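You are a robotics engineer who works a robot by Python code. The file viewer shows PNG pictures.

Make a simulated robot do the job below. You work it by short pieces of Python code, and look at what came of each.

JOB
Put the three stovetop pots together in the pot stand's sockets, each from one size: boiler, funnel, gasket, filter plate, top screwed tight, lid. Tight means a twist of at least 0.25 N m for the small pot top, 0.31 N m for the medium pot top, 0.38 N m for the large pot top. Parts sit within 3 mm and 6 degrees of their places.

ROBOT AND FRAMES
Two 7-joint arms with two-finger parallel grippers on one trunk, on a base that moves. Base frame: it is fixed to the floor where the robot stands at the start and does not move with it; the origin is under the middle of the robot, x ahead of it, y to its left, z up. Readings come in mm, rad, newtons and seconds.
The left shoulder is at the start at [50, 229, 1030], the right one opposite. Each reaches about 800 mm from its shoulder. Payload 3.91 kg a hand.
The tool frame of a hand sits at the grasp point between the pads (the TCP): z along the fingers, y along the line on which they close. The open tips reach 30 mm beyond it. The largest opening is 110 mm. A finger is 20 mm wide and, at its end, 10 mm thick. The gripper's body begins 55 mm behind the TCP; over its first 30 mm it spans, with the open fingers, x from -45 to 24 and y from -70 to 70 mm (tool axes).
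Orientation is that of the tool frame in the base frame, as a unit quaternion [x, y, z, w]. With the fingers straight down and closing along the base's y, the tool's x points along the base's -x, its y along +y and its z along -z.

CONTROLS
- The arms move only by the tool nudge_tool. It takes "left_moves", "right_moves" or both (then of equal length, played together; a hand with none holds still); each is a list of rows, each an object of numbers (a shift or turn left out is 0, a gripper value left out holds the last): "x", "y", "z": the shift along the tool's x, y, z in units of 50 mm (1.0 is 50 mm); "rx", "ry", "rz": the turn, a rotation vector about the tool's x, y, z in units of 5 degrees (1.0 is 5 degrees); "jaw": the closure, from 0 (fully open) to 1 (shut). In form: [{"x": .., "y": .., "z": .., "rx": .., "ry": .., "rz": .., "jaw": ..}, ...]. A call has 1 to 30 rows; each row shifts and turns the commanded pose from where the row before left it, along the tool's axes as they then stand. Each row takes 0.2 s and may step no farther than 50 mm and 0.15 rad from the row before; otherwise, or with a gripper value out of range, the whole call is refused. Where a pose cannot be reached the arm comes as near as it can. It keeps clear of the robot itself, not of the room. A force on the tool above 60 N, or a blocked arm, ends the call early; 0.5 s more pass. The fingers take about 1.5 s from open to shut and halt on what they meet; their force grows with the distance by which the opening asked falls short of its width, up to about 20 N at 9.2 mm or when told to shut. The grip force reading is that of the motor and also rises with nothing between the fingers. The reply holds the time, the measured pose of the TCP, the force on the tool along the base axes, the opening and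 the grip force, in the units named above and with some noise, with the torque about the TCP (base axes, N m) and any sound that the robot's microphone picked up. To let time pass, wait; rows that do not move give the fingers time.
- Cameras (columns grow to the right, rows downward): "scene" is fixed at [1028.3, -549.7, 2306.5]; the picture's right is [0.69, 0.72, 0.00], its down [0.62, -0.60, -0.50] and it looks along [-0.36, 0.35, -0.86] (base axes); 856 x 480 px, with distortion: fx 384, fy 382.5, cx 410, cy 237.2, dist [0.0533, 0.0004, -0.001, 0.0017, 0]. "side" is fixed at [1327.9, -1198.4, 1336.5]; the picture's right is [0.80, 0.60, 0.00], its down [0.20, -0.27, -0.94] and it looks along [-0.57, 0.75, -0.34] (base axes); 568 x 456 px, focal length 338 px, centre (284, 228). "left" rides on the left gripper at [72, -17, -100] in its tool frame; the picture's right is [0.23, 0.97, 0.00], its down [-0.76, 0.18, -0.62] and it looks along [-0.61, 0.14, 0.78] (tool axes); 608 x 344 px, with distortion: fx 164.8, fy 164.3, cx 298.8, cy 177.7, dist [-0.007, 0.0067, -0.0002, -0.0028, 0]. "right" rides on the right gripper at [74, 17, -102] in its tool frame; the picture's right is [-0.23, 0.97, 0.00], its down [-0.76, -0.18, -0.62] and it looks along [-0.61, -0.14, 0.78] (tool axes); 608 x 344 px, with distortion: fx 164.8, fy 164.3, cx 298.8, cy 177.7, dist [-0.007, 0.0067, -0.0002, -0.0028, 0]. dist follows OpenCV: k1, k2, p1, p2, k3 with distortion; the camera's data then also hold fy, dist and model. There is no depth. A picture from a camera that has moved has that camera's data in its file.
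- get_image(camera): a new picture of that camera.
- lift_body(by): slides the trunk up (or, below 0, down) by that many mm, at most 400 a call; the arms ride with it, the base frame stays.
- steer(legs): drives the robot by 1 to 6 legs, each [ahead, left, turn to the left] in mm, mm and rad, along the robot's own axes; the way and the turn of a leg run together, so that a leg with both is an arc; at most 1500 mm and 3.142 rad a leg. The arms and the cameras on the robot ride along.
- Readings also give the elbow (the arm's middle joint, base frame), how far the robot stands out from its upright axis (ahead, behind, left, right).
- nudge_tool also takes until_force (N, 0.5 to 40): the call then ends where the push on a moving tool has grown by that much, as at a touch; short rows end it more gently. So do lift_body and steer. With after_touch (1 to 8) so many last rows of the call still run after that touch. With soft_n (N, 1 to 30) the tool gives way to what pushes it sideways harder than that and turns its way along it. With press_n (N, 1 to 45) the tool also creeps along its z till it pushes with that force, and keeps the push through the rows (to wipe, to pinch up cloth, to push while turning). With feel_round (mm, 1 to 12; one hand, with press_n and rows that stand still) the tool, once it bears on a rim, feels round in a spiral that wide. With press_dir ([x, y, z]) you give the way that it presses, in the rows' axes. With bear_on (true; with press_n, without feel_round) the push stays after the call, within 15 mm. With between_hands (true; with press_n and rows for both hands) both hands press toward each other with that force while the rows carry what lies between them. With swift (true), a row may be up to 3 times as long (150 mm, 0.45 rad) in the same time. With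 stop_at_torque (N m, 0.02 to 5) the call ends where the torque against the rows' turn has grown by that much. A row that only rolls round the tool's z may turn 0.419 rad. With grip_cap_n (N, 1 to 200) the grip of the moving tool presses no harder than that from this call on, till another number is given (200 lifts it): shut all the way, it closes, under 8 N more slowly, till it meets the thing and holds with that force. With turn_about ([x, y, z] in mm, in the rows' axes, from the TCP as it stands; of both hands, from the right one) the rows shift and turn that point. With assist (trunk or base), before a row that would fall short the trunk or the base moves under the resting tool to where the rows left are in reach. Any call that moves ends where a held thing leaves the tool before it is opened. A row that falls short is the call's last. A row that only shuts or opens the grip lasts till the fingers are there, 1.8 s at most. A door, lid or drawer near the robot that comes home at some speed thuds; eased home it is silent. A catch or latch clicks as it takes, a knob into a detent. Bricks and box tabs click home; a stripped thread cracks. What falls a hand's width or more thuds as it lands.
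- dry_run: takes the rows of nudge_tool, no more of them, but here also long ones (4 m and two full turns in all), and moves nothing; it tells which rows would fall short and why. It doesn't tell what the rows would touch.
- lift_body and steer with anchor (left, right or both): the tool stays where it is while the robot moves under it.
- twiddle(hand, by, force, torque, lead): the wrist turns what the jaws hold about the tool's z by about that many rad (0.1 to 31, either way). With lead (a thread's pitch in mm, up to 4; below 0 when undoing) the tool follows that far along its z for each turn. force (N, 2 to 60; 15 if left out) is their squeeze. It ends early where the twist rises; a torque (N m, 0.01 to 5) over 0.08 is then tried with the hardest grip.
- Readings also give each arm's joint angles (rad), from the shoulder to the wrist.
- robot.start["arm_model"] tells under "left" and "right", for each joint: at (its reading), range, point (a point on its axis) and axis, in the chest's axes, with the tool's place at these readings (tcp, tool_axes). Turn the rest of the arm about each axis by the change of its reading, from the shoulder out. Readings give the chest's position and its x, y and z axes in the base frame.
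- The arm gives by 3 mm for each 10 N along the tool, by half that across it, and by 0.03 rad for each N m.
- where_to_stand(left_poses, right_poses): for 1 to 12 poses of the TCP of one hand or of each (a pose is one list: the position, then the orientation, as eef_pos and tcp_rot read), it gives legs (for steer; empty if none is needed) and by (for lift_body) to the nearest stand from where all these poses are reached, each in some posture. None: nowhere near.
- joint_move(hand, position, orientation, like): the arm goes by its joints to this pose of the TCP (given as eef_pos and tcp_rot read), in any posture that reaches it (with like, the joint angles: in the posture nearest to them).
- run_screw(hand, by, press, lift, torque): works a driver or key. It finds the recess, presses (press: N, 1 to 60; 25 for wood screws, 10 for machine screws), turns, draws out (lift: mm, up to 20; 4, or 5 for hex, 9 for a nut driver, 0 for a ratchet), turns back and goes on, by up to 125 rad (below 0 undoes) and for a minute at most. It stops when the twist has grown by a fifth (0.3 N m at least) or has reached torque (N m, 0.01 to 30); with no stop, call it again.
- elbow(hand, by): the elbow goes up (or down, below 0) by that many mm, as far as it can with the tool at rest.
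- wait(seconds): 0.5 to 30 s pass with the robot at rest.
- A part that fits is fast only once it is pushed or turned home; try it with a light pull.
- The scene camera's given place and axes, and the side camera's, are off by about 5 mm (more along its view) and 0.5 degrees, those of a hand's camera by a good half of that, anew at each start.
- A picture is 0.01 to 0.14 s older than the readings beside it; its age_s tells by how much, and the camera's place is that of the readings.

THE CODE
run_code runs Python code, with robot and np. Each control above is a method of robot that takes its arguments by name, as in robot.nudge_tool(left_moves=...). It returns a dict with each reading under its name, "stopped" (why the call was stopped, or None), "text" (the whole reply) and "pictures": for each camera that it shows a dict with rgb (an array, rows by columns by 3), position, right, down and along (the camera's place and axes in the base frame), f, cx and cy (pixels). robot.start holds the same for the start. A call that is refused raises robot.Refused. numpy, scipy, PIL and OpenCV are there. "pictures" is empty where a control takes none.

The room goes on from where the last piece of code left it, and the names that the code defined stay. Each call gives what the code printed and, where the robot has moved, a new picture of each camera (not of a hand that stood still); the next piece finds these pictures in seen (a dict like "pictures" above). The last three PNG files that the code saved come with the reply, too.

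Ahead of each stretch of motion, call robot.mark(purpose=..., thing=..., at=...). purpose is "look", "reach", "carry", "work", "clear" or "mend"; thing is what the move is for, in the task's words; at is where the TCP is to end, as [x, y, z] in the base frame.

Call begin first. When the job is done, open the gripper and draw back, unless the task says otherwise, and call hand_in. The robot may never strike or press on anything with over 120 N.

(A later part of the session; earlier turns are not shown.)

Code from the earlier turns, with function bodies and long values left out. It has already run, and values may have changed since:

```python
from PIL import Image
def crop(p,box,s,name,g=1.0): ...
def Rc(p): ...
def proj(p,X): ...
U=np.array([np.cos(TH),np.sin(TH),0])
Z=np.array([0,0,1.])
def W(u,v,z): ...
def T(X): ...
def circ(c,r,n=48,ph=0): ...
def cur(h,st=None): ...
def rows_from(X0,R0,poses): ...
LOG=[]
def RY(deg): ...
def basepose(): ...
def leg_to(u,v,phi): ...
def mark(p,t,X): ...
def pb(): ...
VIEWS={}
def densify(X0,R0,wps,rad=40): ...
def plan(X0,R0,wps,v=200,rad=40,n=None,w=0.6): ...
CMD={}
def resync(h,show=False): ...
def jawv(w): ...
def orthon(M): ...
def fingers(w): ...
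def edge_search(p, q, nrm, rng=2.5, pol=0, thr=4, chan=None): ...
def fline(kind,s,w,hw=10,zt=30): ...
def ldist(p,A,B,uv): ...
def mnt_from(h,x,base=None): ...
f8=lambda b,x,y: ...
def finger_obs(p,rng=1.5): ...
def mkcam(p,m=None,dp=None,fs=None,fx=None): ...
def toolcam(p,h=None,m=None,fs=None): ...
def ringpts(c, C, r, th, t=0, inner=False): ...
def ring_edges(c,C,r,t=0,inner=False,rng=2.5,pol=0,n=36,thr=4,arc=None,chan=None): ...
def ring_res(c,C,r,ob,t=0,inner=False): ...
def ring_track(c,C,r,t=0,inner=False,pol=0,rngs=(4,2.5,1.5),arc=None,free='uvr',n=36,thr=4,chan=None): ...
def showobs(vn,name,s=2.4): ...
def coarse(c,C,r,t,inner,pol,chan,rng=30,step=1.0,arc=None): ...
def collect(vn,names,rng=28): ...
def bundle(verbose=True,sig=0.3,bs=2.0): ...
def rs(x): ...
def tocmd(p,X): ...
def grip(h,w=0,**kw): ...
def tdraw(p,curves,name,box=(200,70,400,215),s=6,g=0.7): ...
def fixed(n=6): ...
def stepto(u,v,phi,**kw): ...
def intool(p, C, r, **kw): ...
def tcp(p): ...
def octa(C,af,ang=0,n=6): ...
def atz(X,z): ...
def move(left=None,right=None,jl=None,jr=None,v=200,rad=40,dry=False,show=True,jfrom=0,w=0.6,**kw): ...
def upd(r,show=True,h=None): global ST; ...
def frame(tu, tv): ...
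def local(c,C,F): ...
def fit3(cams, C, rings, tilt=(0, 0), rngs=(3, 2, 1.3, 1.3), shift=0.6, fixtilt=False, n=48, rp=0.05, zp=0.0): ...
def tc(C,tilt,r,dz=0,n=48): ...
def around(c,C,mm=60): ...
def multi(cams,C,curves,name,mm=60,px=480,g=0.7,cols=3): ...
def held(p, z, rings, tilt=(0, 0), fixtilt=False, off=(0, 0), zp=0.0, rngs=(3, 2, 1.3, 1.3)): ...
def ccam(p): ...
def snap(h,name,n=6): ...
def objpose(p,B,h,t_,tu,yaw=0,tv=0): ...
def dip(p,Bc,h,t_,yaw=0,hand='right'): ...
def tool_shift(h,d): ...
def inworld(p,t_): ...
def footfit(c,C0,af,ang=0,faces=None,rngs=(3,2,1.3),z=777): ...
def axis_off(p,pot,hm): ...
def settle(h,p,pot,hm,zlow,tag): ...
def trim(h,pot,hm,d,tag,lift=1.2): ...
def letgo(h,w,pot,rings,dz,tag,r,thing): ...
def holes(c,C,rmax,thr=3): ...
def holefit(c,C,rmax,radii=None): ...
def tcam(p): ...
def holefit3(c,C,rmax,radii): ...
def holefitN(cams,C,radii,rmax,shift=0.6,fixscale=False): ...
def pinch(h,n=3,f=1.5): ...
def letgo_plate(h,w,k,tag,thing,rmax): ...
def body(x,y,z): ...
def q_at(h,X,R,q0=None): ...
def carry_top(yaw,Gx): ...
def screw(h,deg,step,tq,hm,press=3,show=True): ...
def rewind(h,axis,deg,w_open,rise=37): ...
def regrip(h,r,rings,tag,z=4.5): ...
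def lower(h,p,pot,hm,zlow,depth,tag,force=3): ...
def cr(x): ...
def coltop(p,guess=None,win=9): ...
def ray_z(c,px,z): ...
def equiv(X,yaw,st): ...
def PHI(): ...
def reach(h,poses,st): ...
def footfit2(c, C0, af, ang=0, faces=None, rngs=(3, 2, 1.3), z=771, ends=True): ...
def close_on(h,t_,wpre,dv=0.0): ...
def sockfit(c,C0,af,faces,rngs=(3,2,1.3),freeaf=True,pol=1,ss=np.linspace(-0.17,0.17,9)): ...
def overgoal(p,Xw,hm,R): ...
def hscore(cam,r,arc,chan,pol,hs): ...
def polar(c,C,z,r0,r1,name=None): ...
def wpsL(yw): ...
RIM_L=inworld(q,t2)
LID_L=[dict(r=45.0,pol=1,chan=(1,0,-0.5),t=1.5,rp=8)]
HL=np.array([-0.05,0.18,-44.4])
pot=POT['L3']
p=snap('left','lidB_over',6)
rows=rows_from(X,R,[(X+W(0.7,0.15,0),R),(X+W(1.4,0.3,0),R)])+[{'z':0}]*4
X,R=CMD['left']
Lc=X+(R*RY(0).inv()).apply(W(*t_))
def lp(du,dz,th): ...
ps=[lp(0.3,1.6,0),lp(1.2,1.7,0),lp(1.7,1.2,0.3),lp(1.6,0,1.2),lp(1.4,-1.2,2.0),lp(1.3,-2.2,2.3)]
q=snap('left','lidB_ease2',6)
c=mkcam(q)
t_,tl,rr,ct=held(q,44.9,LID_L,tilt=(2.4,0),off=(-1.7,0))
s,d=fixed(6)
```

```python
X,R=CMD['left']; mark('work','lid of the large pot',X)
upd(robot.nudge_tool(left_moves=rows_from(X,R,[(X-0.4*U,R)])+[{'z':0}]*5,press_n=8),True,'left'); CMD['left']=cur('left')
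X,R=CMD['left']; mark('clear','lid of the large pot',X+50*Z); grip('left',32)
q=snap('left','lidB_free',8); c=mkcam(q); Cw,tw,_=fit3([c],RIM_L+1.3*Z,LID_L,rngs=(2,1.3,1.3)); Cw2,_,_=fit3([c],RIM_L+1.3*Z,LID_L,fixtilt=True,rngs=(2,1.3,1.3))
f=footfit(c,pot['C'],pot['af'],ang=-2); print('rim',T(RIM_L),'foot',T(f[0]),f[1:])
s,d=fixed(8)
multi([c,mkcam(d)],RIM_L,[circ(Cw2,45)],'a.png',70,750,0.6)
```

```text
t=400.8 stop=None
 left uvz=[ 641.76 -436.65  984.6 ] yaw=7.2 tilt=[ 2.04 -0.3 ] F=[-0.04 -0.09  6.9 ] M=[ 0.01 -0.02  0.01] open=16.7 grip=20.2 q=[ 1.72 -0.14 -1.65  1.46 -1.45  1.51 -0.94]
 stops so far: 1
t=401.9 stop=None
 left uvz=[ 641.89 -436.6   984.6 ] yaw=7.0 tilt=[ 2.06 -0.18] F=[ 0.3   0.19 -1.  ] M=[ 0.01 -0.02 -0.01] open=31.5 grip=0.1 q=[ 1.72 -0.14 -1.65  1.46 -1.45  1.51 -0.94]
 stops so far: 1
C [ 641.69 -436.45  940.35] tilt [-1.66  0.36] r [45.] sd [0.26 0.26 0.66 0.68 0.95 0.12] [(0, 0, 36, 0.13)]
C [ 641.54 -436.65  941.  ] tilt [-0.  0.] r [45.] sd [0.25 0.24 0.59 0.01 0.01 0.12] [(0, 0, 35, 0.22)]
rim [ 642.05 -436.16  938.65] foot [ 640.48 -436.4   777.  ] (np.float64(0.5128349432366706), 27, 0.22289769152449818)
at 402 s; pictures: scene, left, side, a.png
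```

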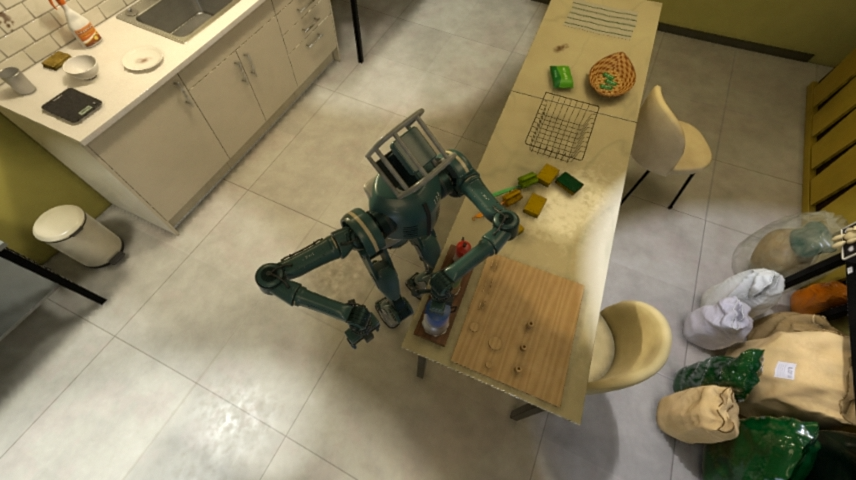

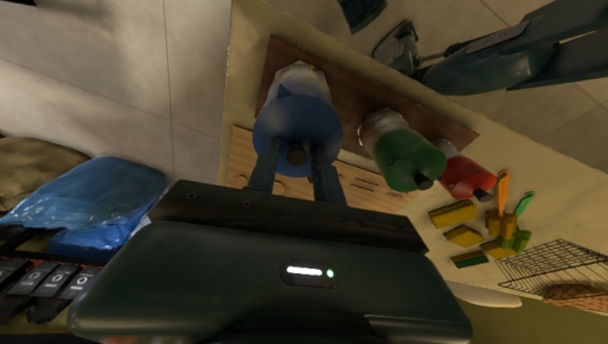

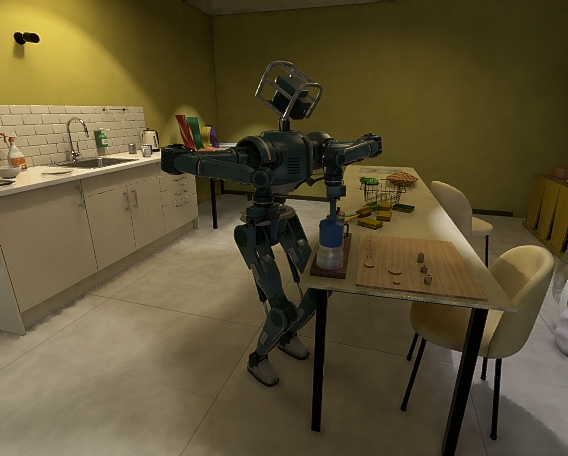

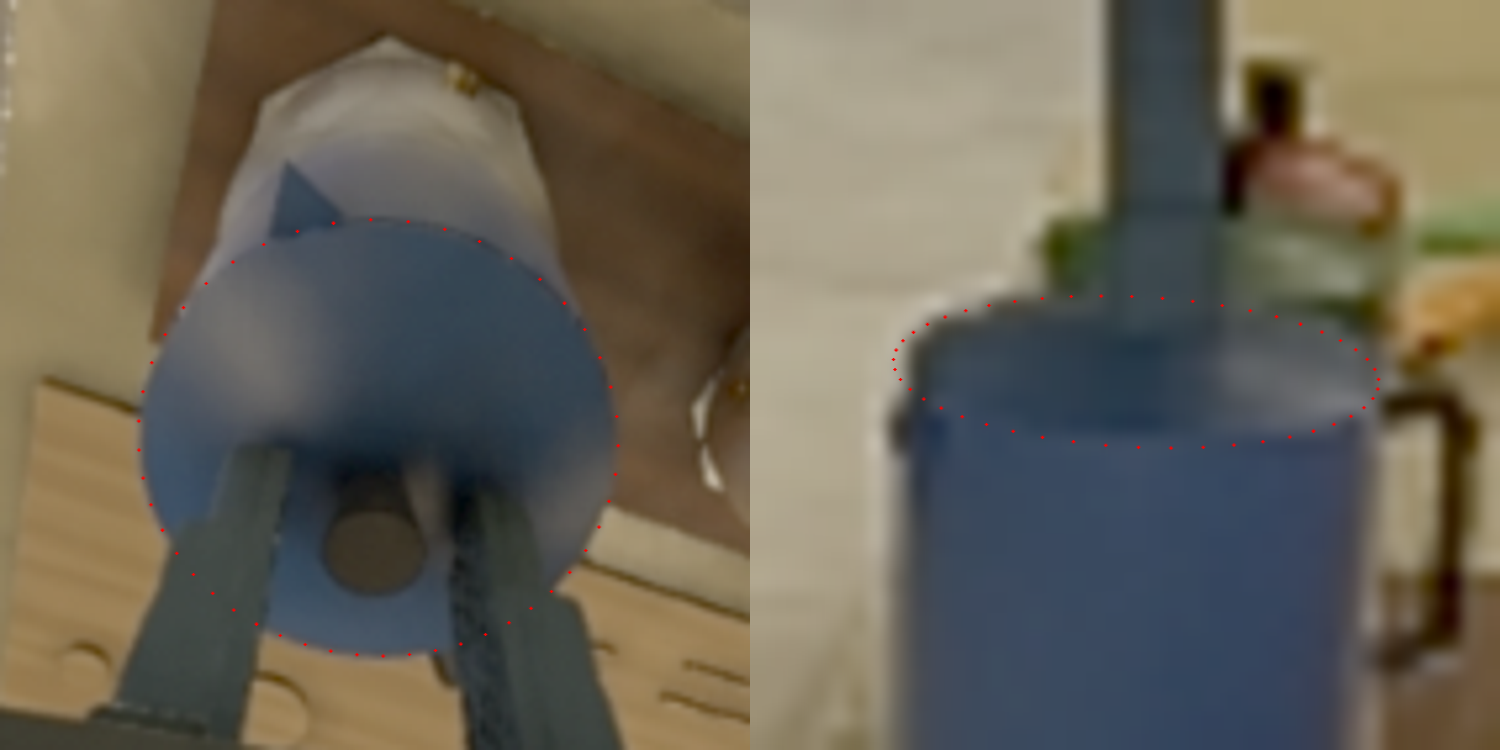

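```python
X,R=CMD['left']; E=W(770,-300,1045); mark('clear','lid of the large pot',E)
move(left=[(X+50*Z,R,22),(E,RY(15))],jl=90,jfrom=2,v=180)
p=snap('left','final_l',8); pr=snap('right','final_r',8); s,d=fixed(10)
c=mkcam(p)
for nm,Cc,r_,ch in (('S',W(643.3,-121,883.3),31,(-0.5,1,0)),('M',W(642,-264,910.5),38,(1,-0.5,0)),('L',W(641.8,-436.4,940.4),45,(1,0,-0.5))):
    print(nm,end=' '); fit3([c],Cc,[dict(r=r_,pol=1,chan=ch,t=1.5,rp=8)],rngs=(2.5,1.5,1.3))
crop(p,(0,0,608,220),2.6,'a.png',0.7)
crop(d,(290,185,400,295),8,'b.png',0.75)
crop(s,(395,150,625,420),3.6,'c.png',0.85)
```

```text
t=403.8 stop=None
 left uvz=[ 769.74 -299.84 1042.  ] yaw=14.7 tilt=[0.35 0.09] F=[ 0.37 -0.16 -0.1 ] M=[-0.   -0.01  0.01] open=89.5 grip=0.0 q=[ 1.78  0.42 -1.56  1.76 -1.37  1.63 -1.05]
 stops so far: 1
  err left [-0.26  0.16 -3.  ]
S C [ 642.89 -120.97  882.06] tilt [ 1.31 -1.12] r [31.] sd [0.97 1.15 1.85 1.02 1.43 0.12] [(0, 0, 33, 0.08)]
M C [ 643.55 -267.71  921.59] tilt [-3.66  6.71] r [38.] sd [ 3.53  4.53 14.55  6.    3.37  0.12] [(0, 0, 17, 0.15)]
L Traceback (most recent call last):
  File "code168", line 7, in <module>
    print(nm,end=' '); fit3([c],Cc,[dict(r=r_,pol=1,chan=ch,t=1.5,rp=8)],rngs=(2.5,1.5,1.3))
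                       ~~~~^^^^^^^^^^^^^^^^^^^^^^^^^^^^^^^^^^^^^^^^^^^^^^^^^^^^^^^^^^^^^^^^^
  File "code25", line 27, in fit3
    r=least_squares(res,x,x_scale='jac'); x=r.x
  File "code25", line 25, in res
    e=np.concatenate(e)/0.3; e=np.sign(e)*np.sqrt(1.5*np.log1p(e*e/1.5))*0.6
      ~~~~~~~~~~~~~~^^^
ValueError: need at least one array to concatenate
at 404 s; pictures: scene, left, side
```

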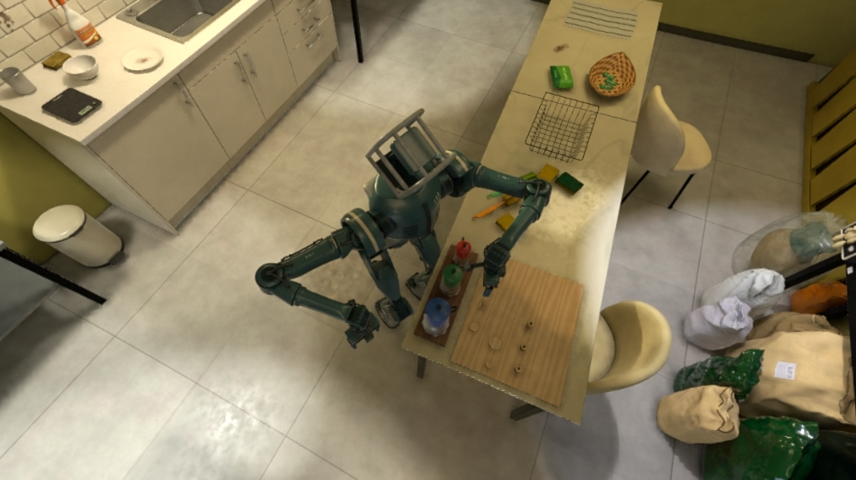

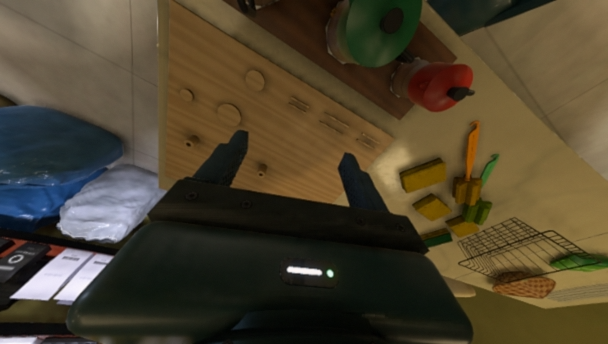

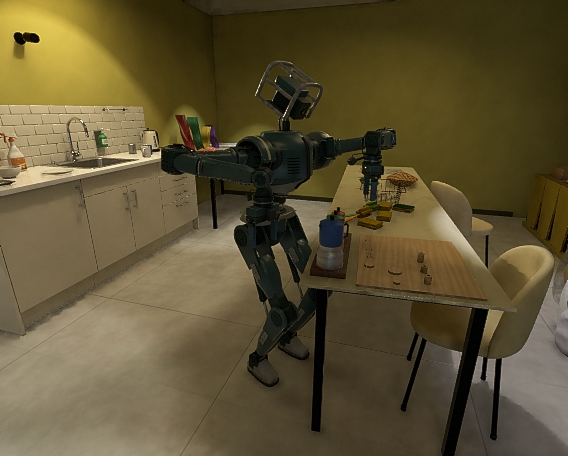

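```python
s0=robot.start['pictures']['scene']['rgb']; bx=(395,0,740,430)
a_=Image.fromarray(s0).crop(bx).resize((759,946),Image.LANCZOS); b_=Image.fromarray(s['rgb'].astype(np.uint8)).crop(bx).resize((759,946),Image.LANCZOS)
Image.fromarray(np.hstack([np.array(a_),np.array(b_)])).save('a.png')
def z_(v,box,sz,g=0.65): return np.array(Image.fromarray((255*(v['rgb']/255.)**g).astype(np.uint8)).crop(box).resize(sz,Image.BICUBIC))
Image.fromarray(np.vstack([np.hstack([z_(VIEWS['lidB_free'],(345,95,515,215),(850,600)),z_(p,(315,0,485,120),(850,600))]),np.hstack([z_(d,(270,195,400,287),(850,600),0.75),z_(pr,(400,70,608,217),(850,600))])])).save('b.png')
cl=mkcam(VIEWS['lidB_free'])
for nm,Cc,r_,ch in (('S',W(643.3,-121,883.3),31,(-0.5,1,0)),('M',W(642,-264,910.5),38,(1,-0.5,0))):
    for dz,rr_ in ((27,8.5),):
        K=Cc+dz*Z
        for cam in (cl,c): print(nm,proj(cam,K[None]).round(1),end=' ')
    print()
print([ (l['time'],l[k]) for l in LOG for k in l if 'sound' in k.lower() or 'heard' in k.lower()])
print(max(np.linalg.norm(l[h+'_ft_force']) for l in LOG for h in ('left','right')))
multi([cl,c],W(642,-200,915),[circ(W(643.3,-121,883.3+27),8.5,16),circ(W(642,-264,910.5+27),8.5,16),circ(W(642,-264,910.5),38),circ(W(643.3,-121,883.3),31)],'c.png',130,800,0.65)
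```

```text
S [[486.5 198.7]] S [[461.3  94.9]] 
M [[426.8 186.1]] M [[394.6  21.5]] 
[]
8.309632964216892
at 404 s; pictures: a.png, b.png, c.png
```

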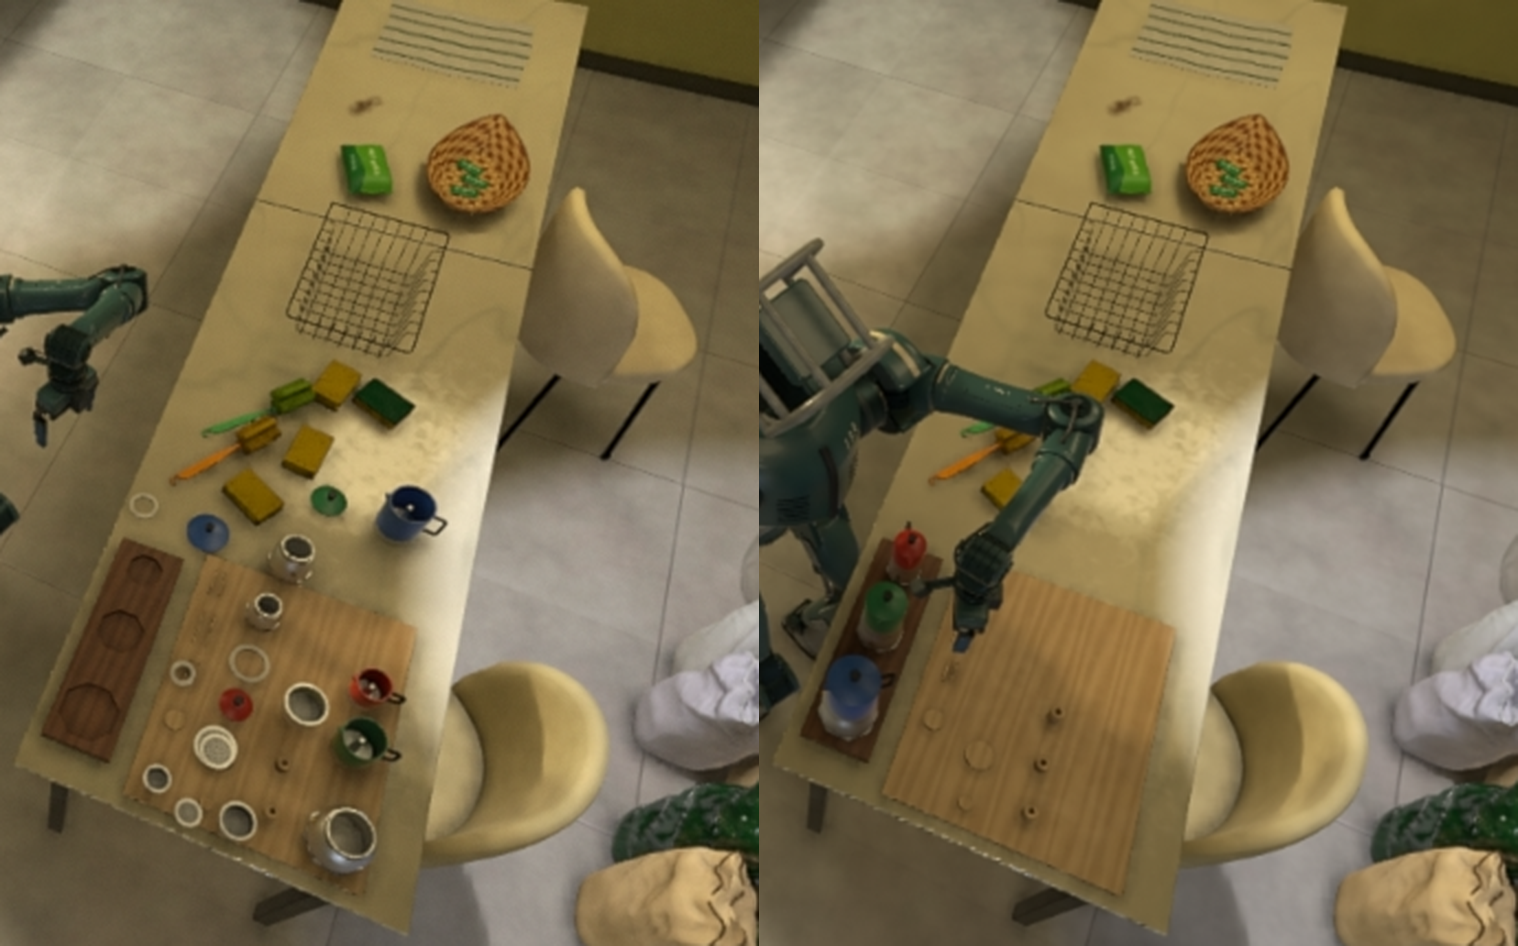

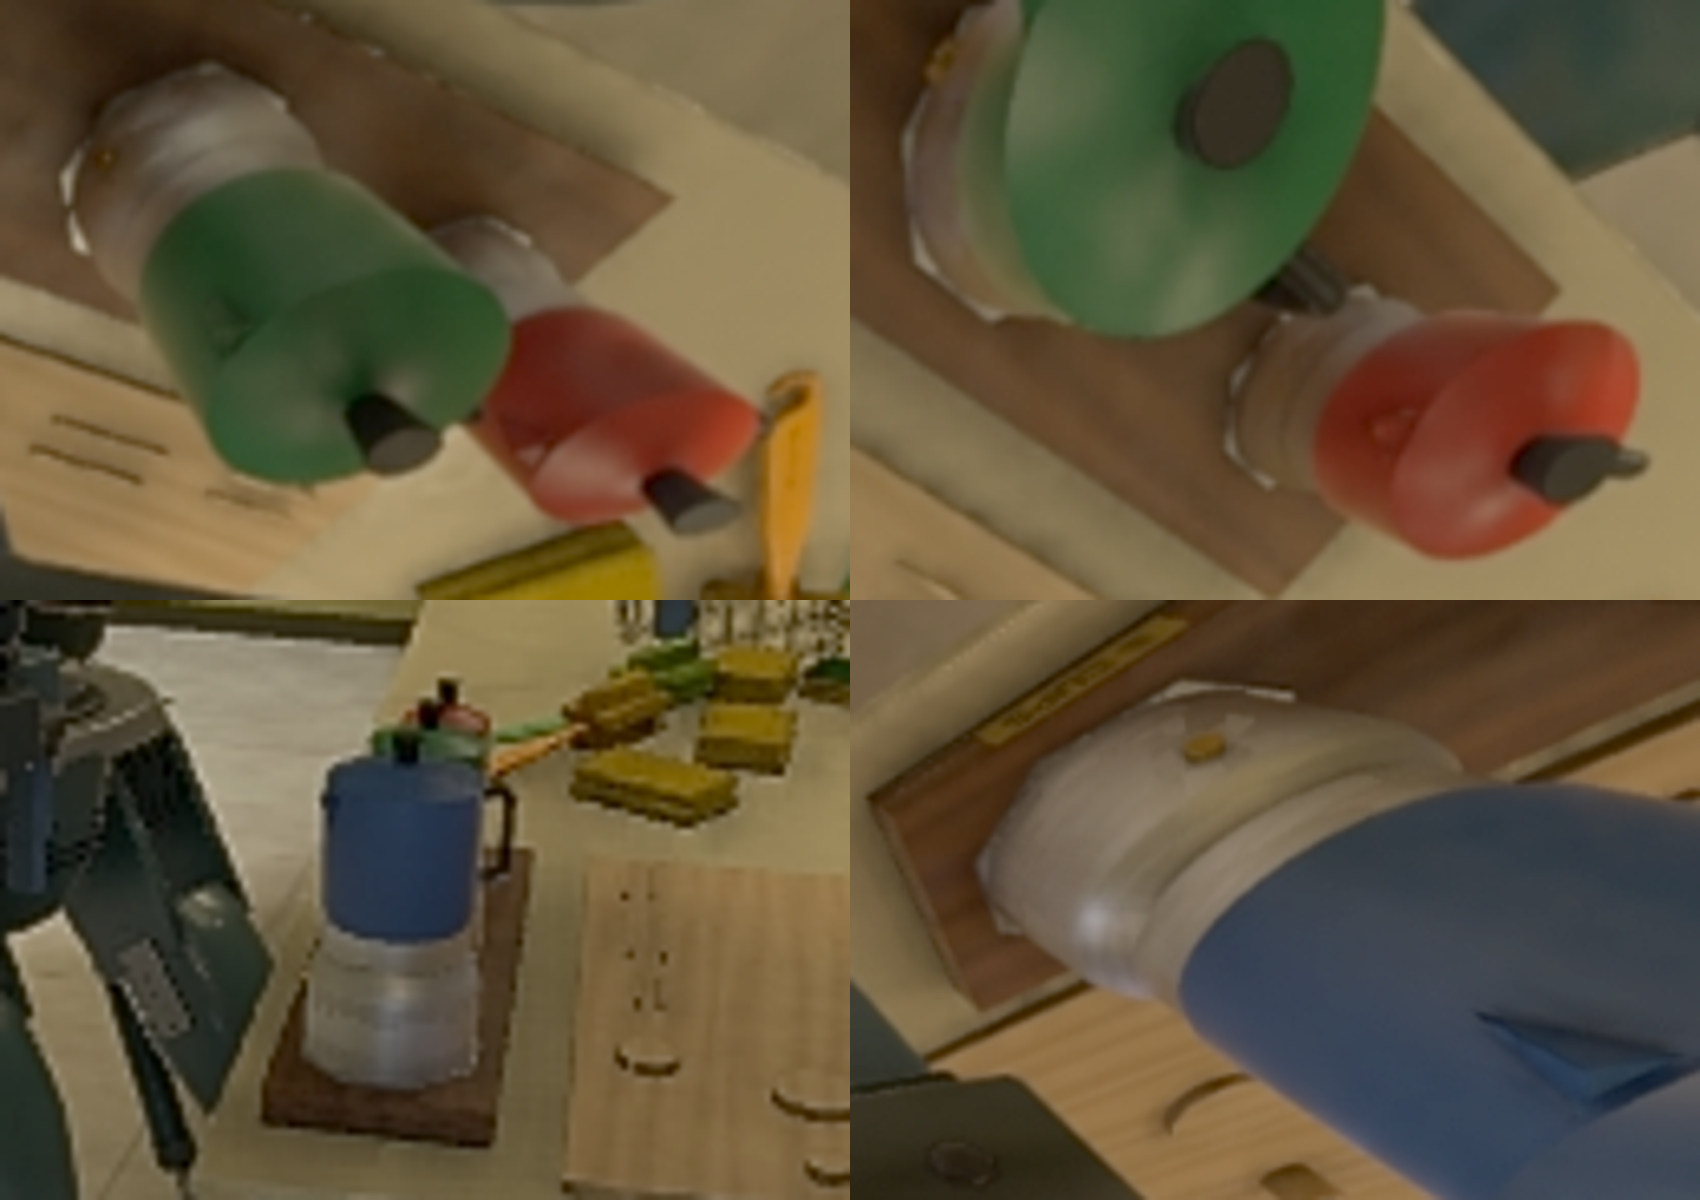

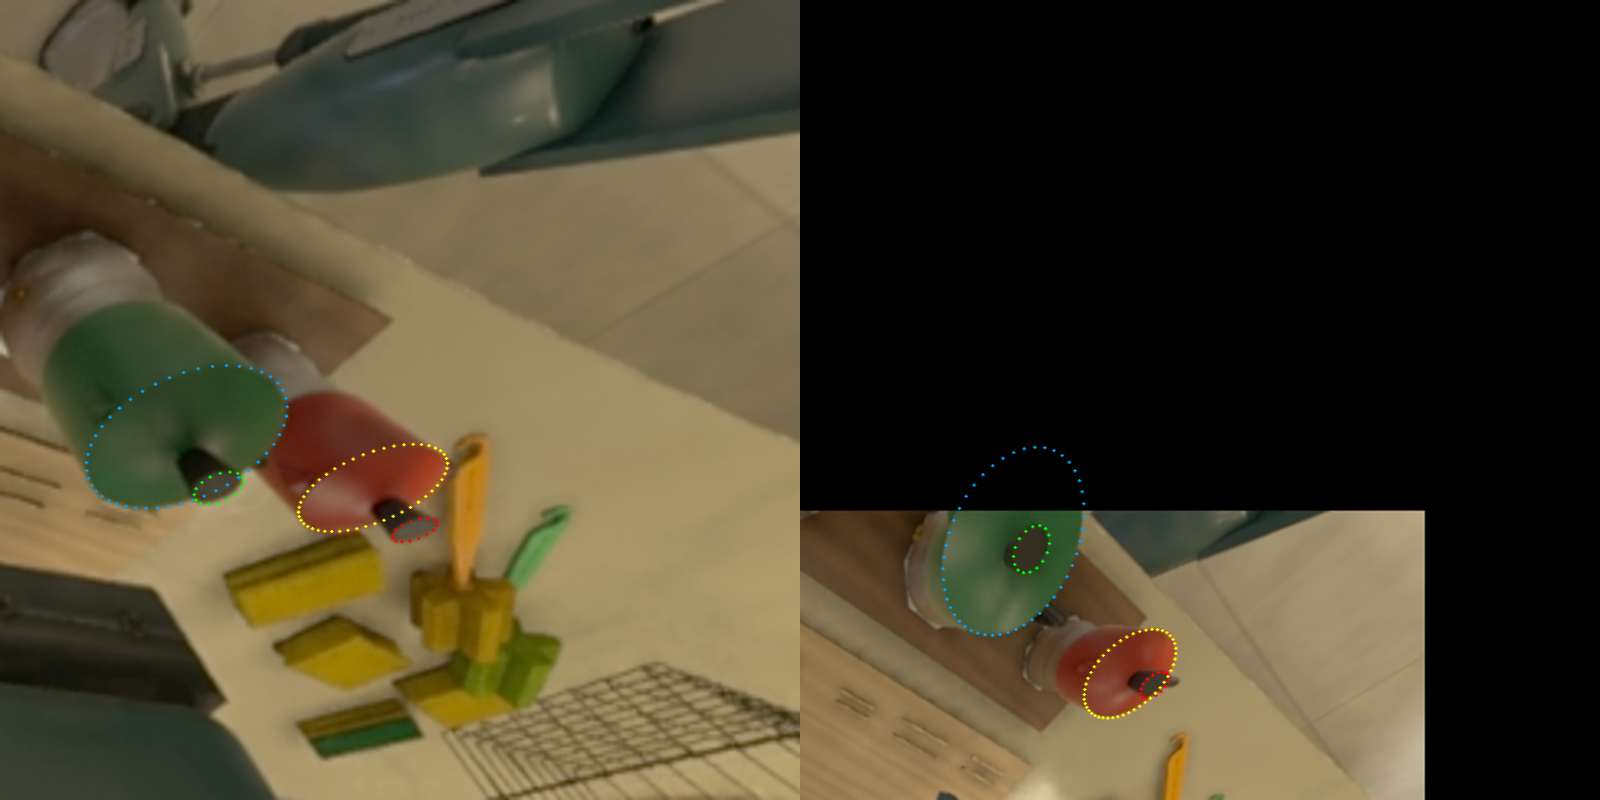

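Request:
hand_in()

```text
Handed in.
```

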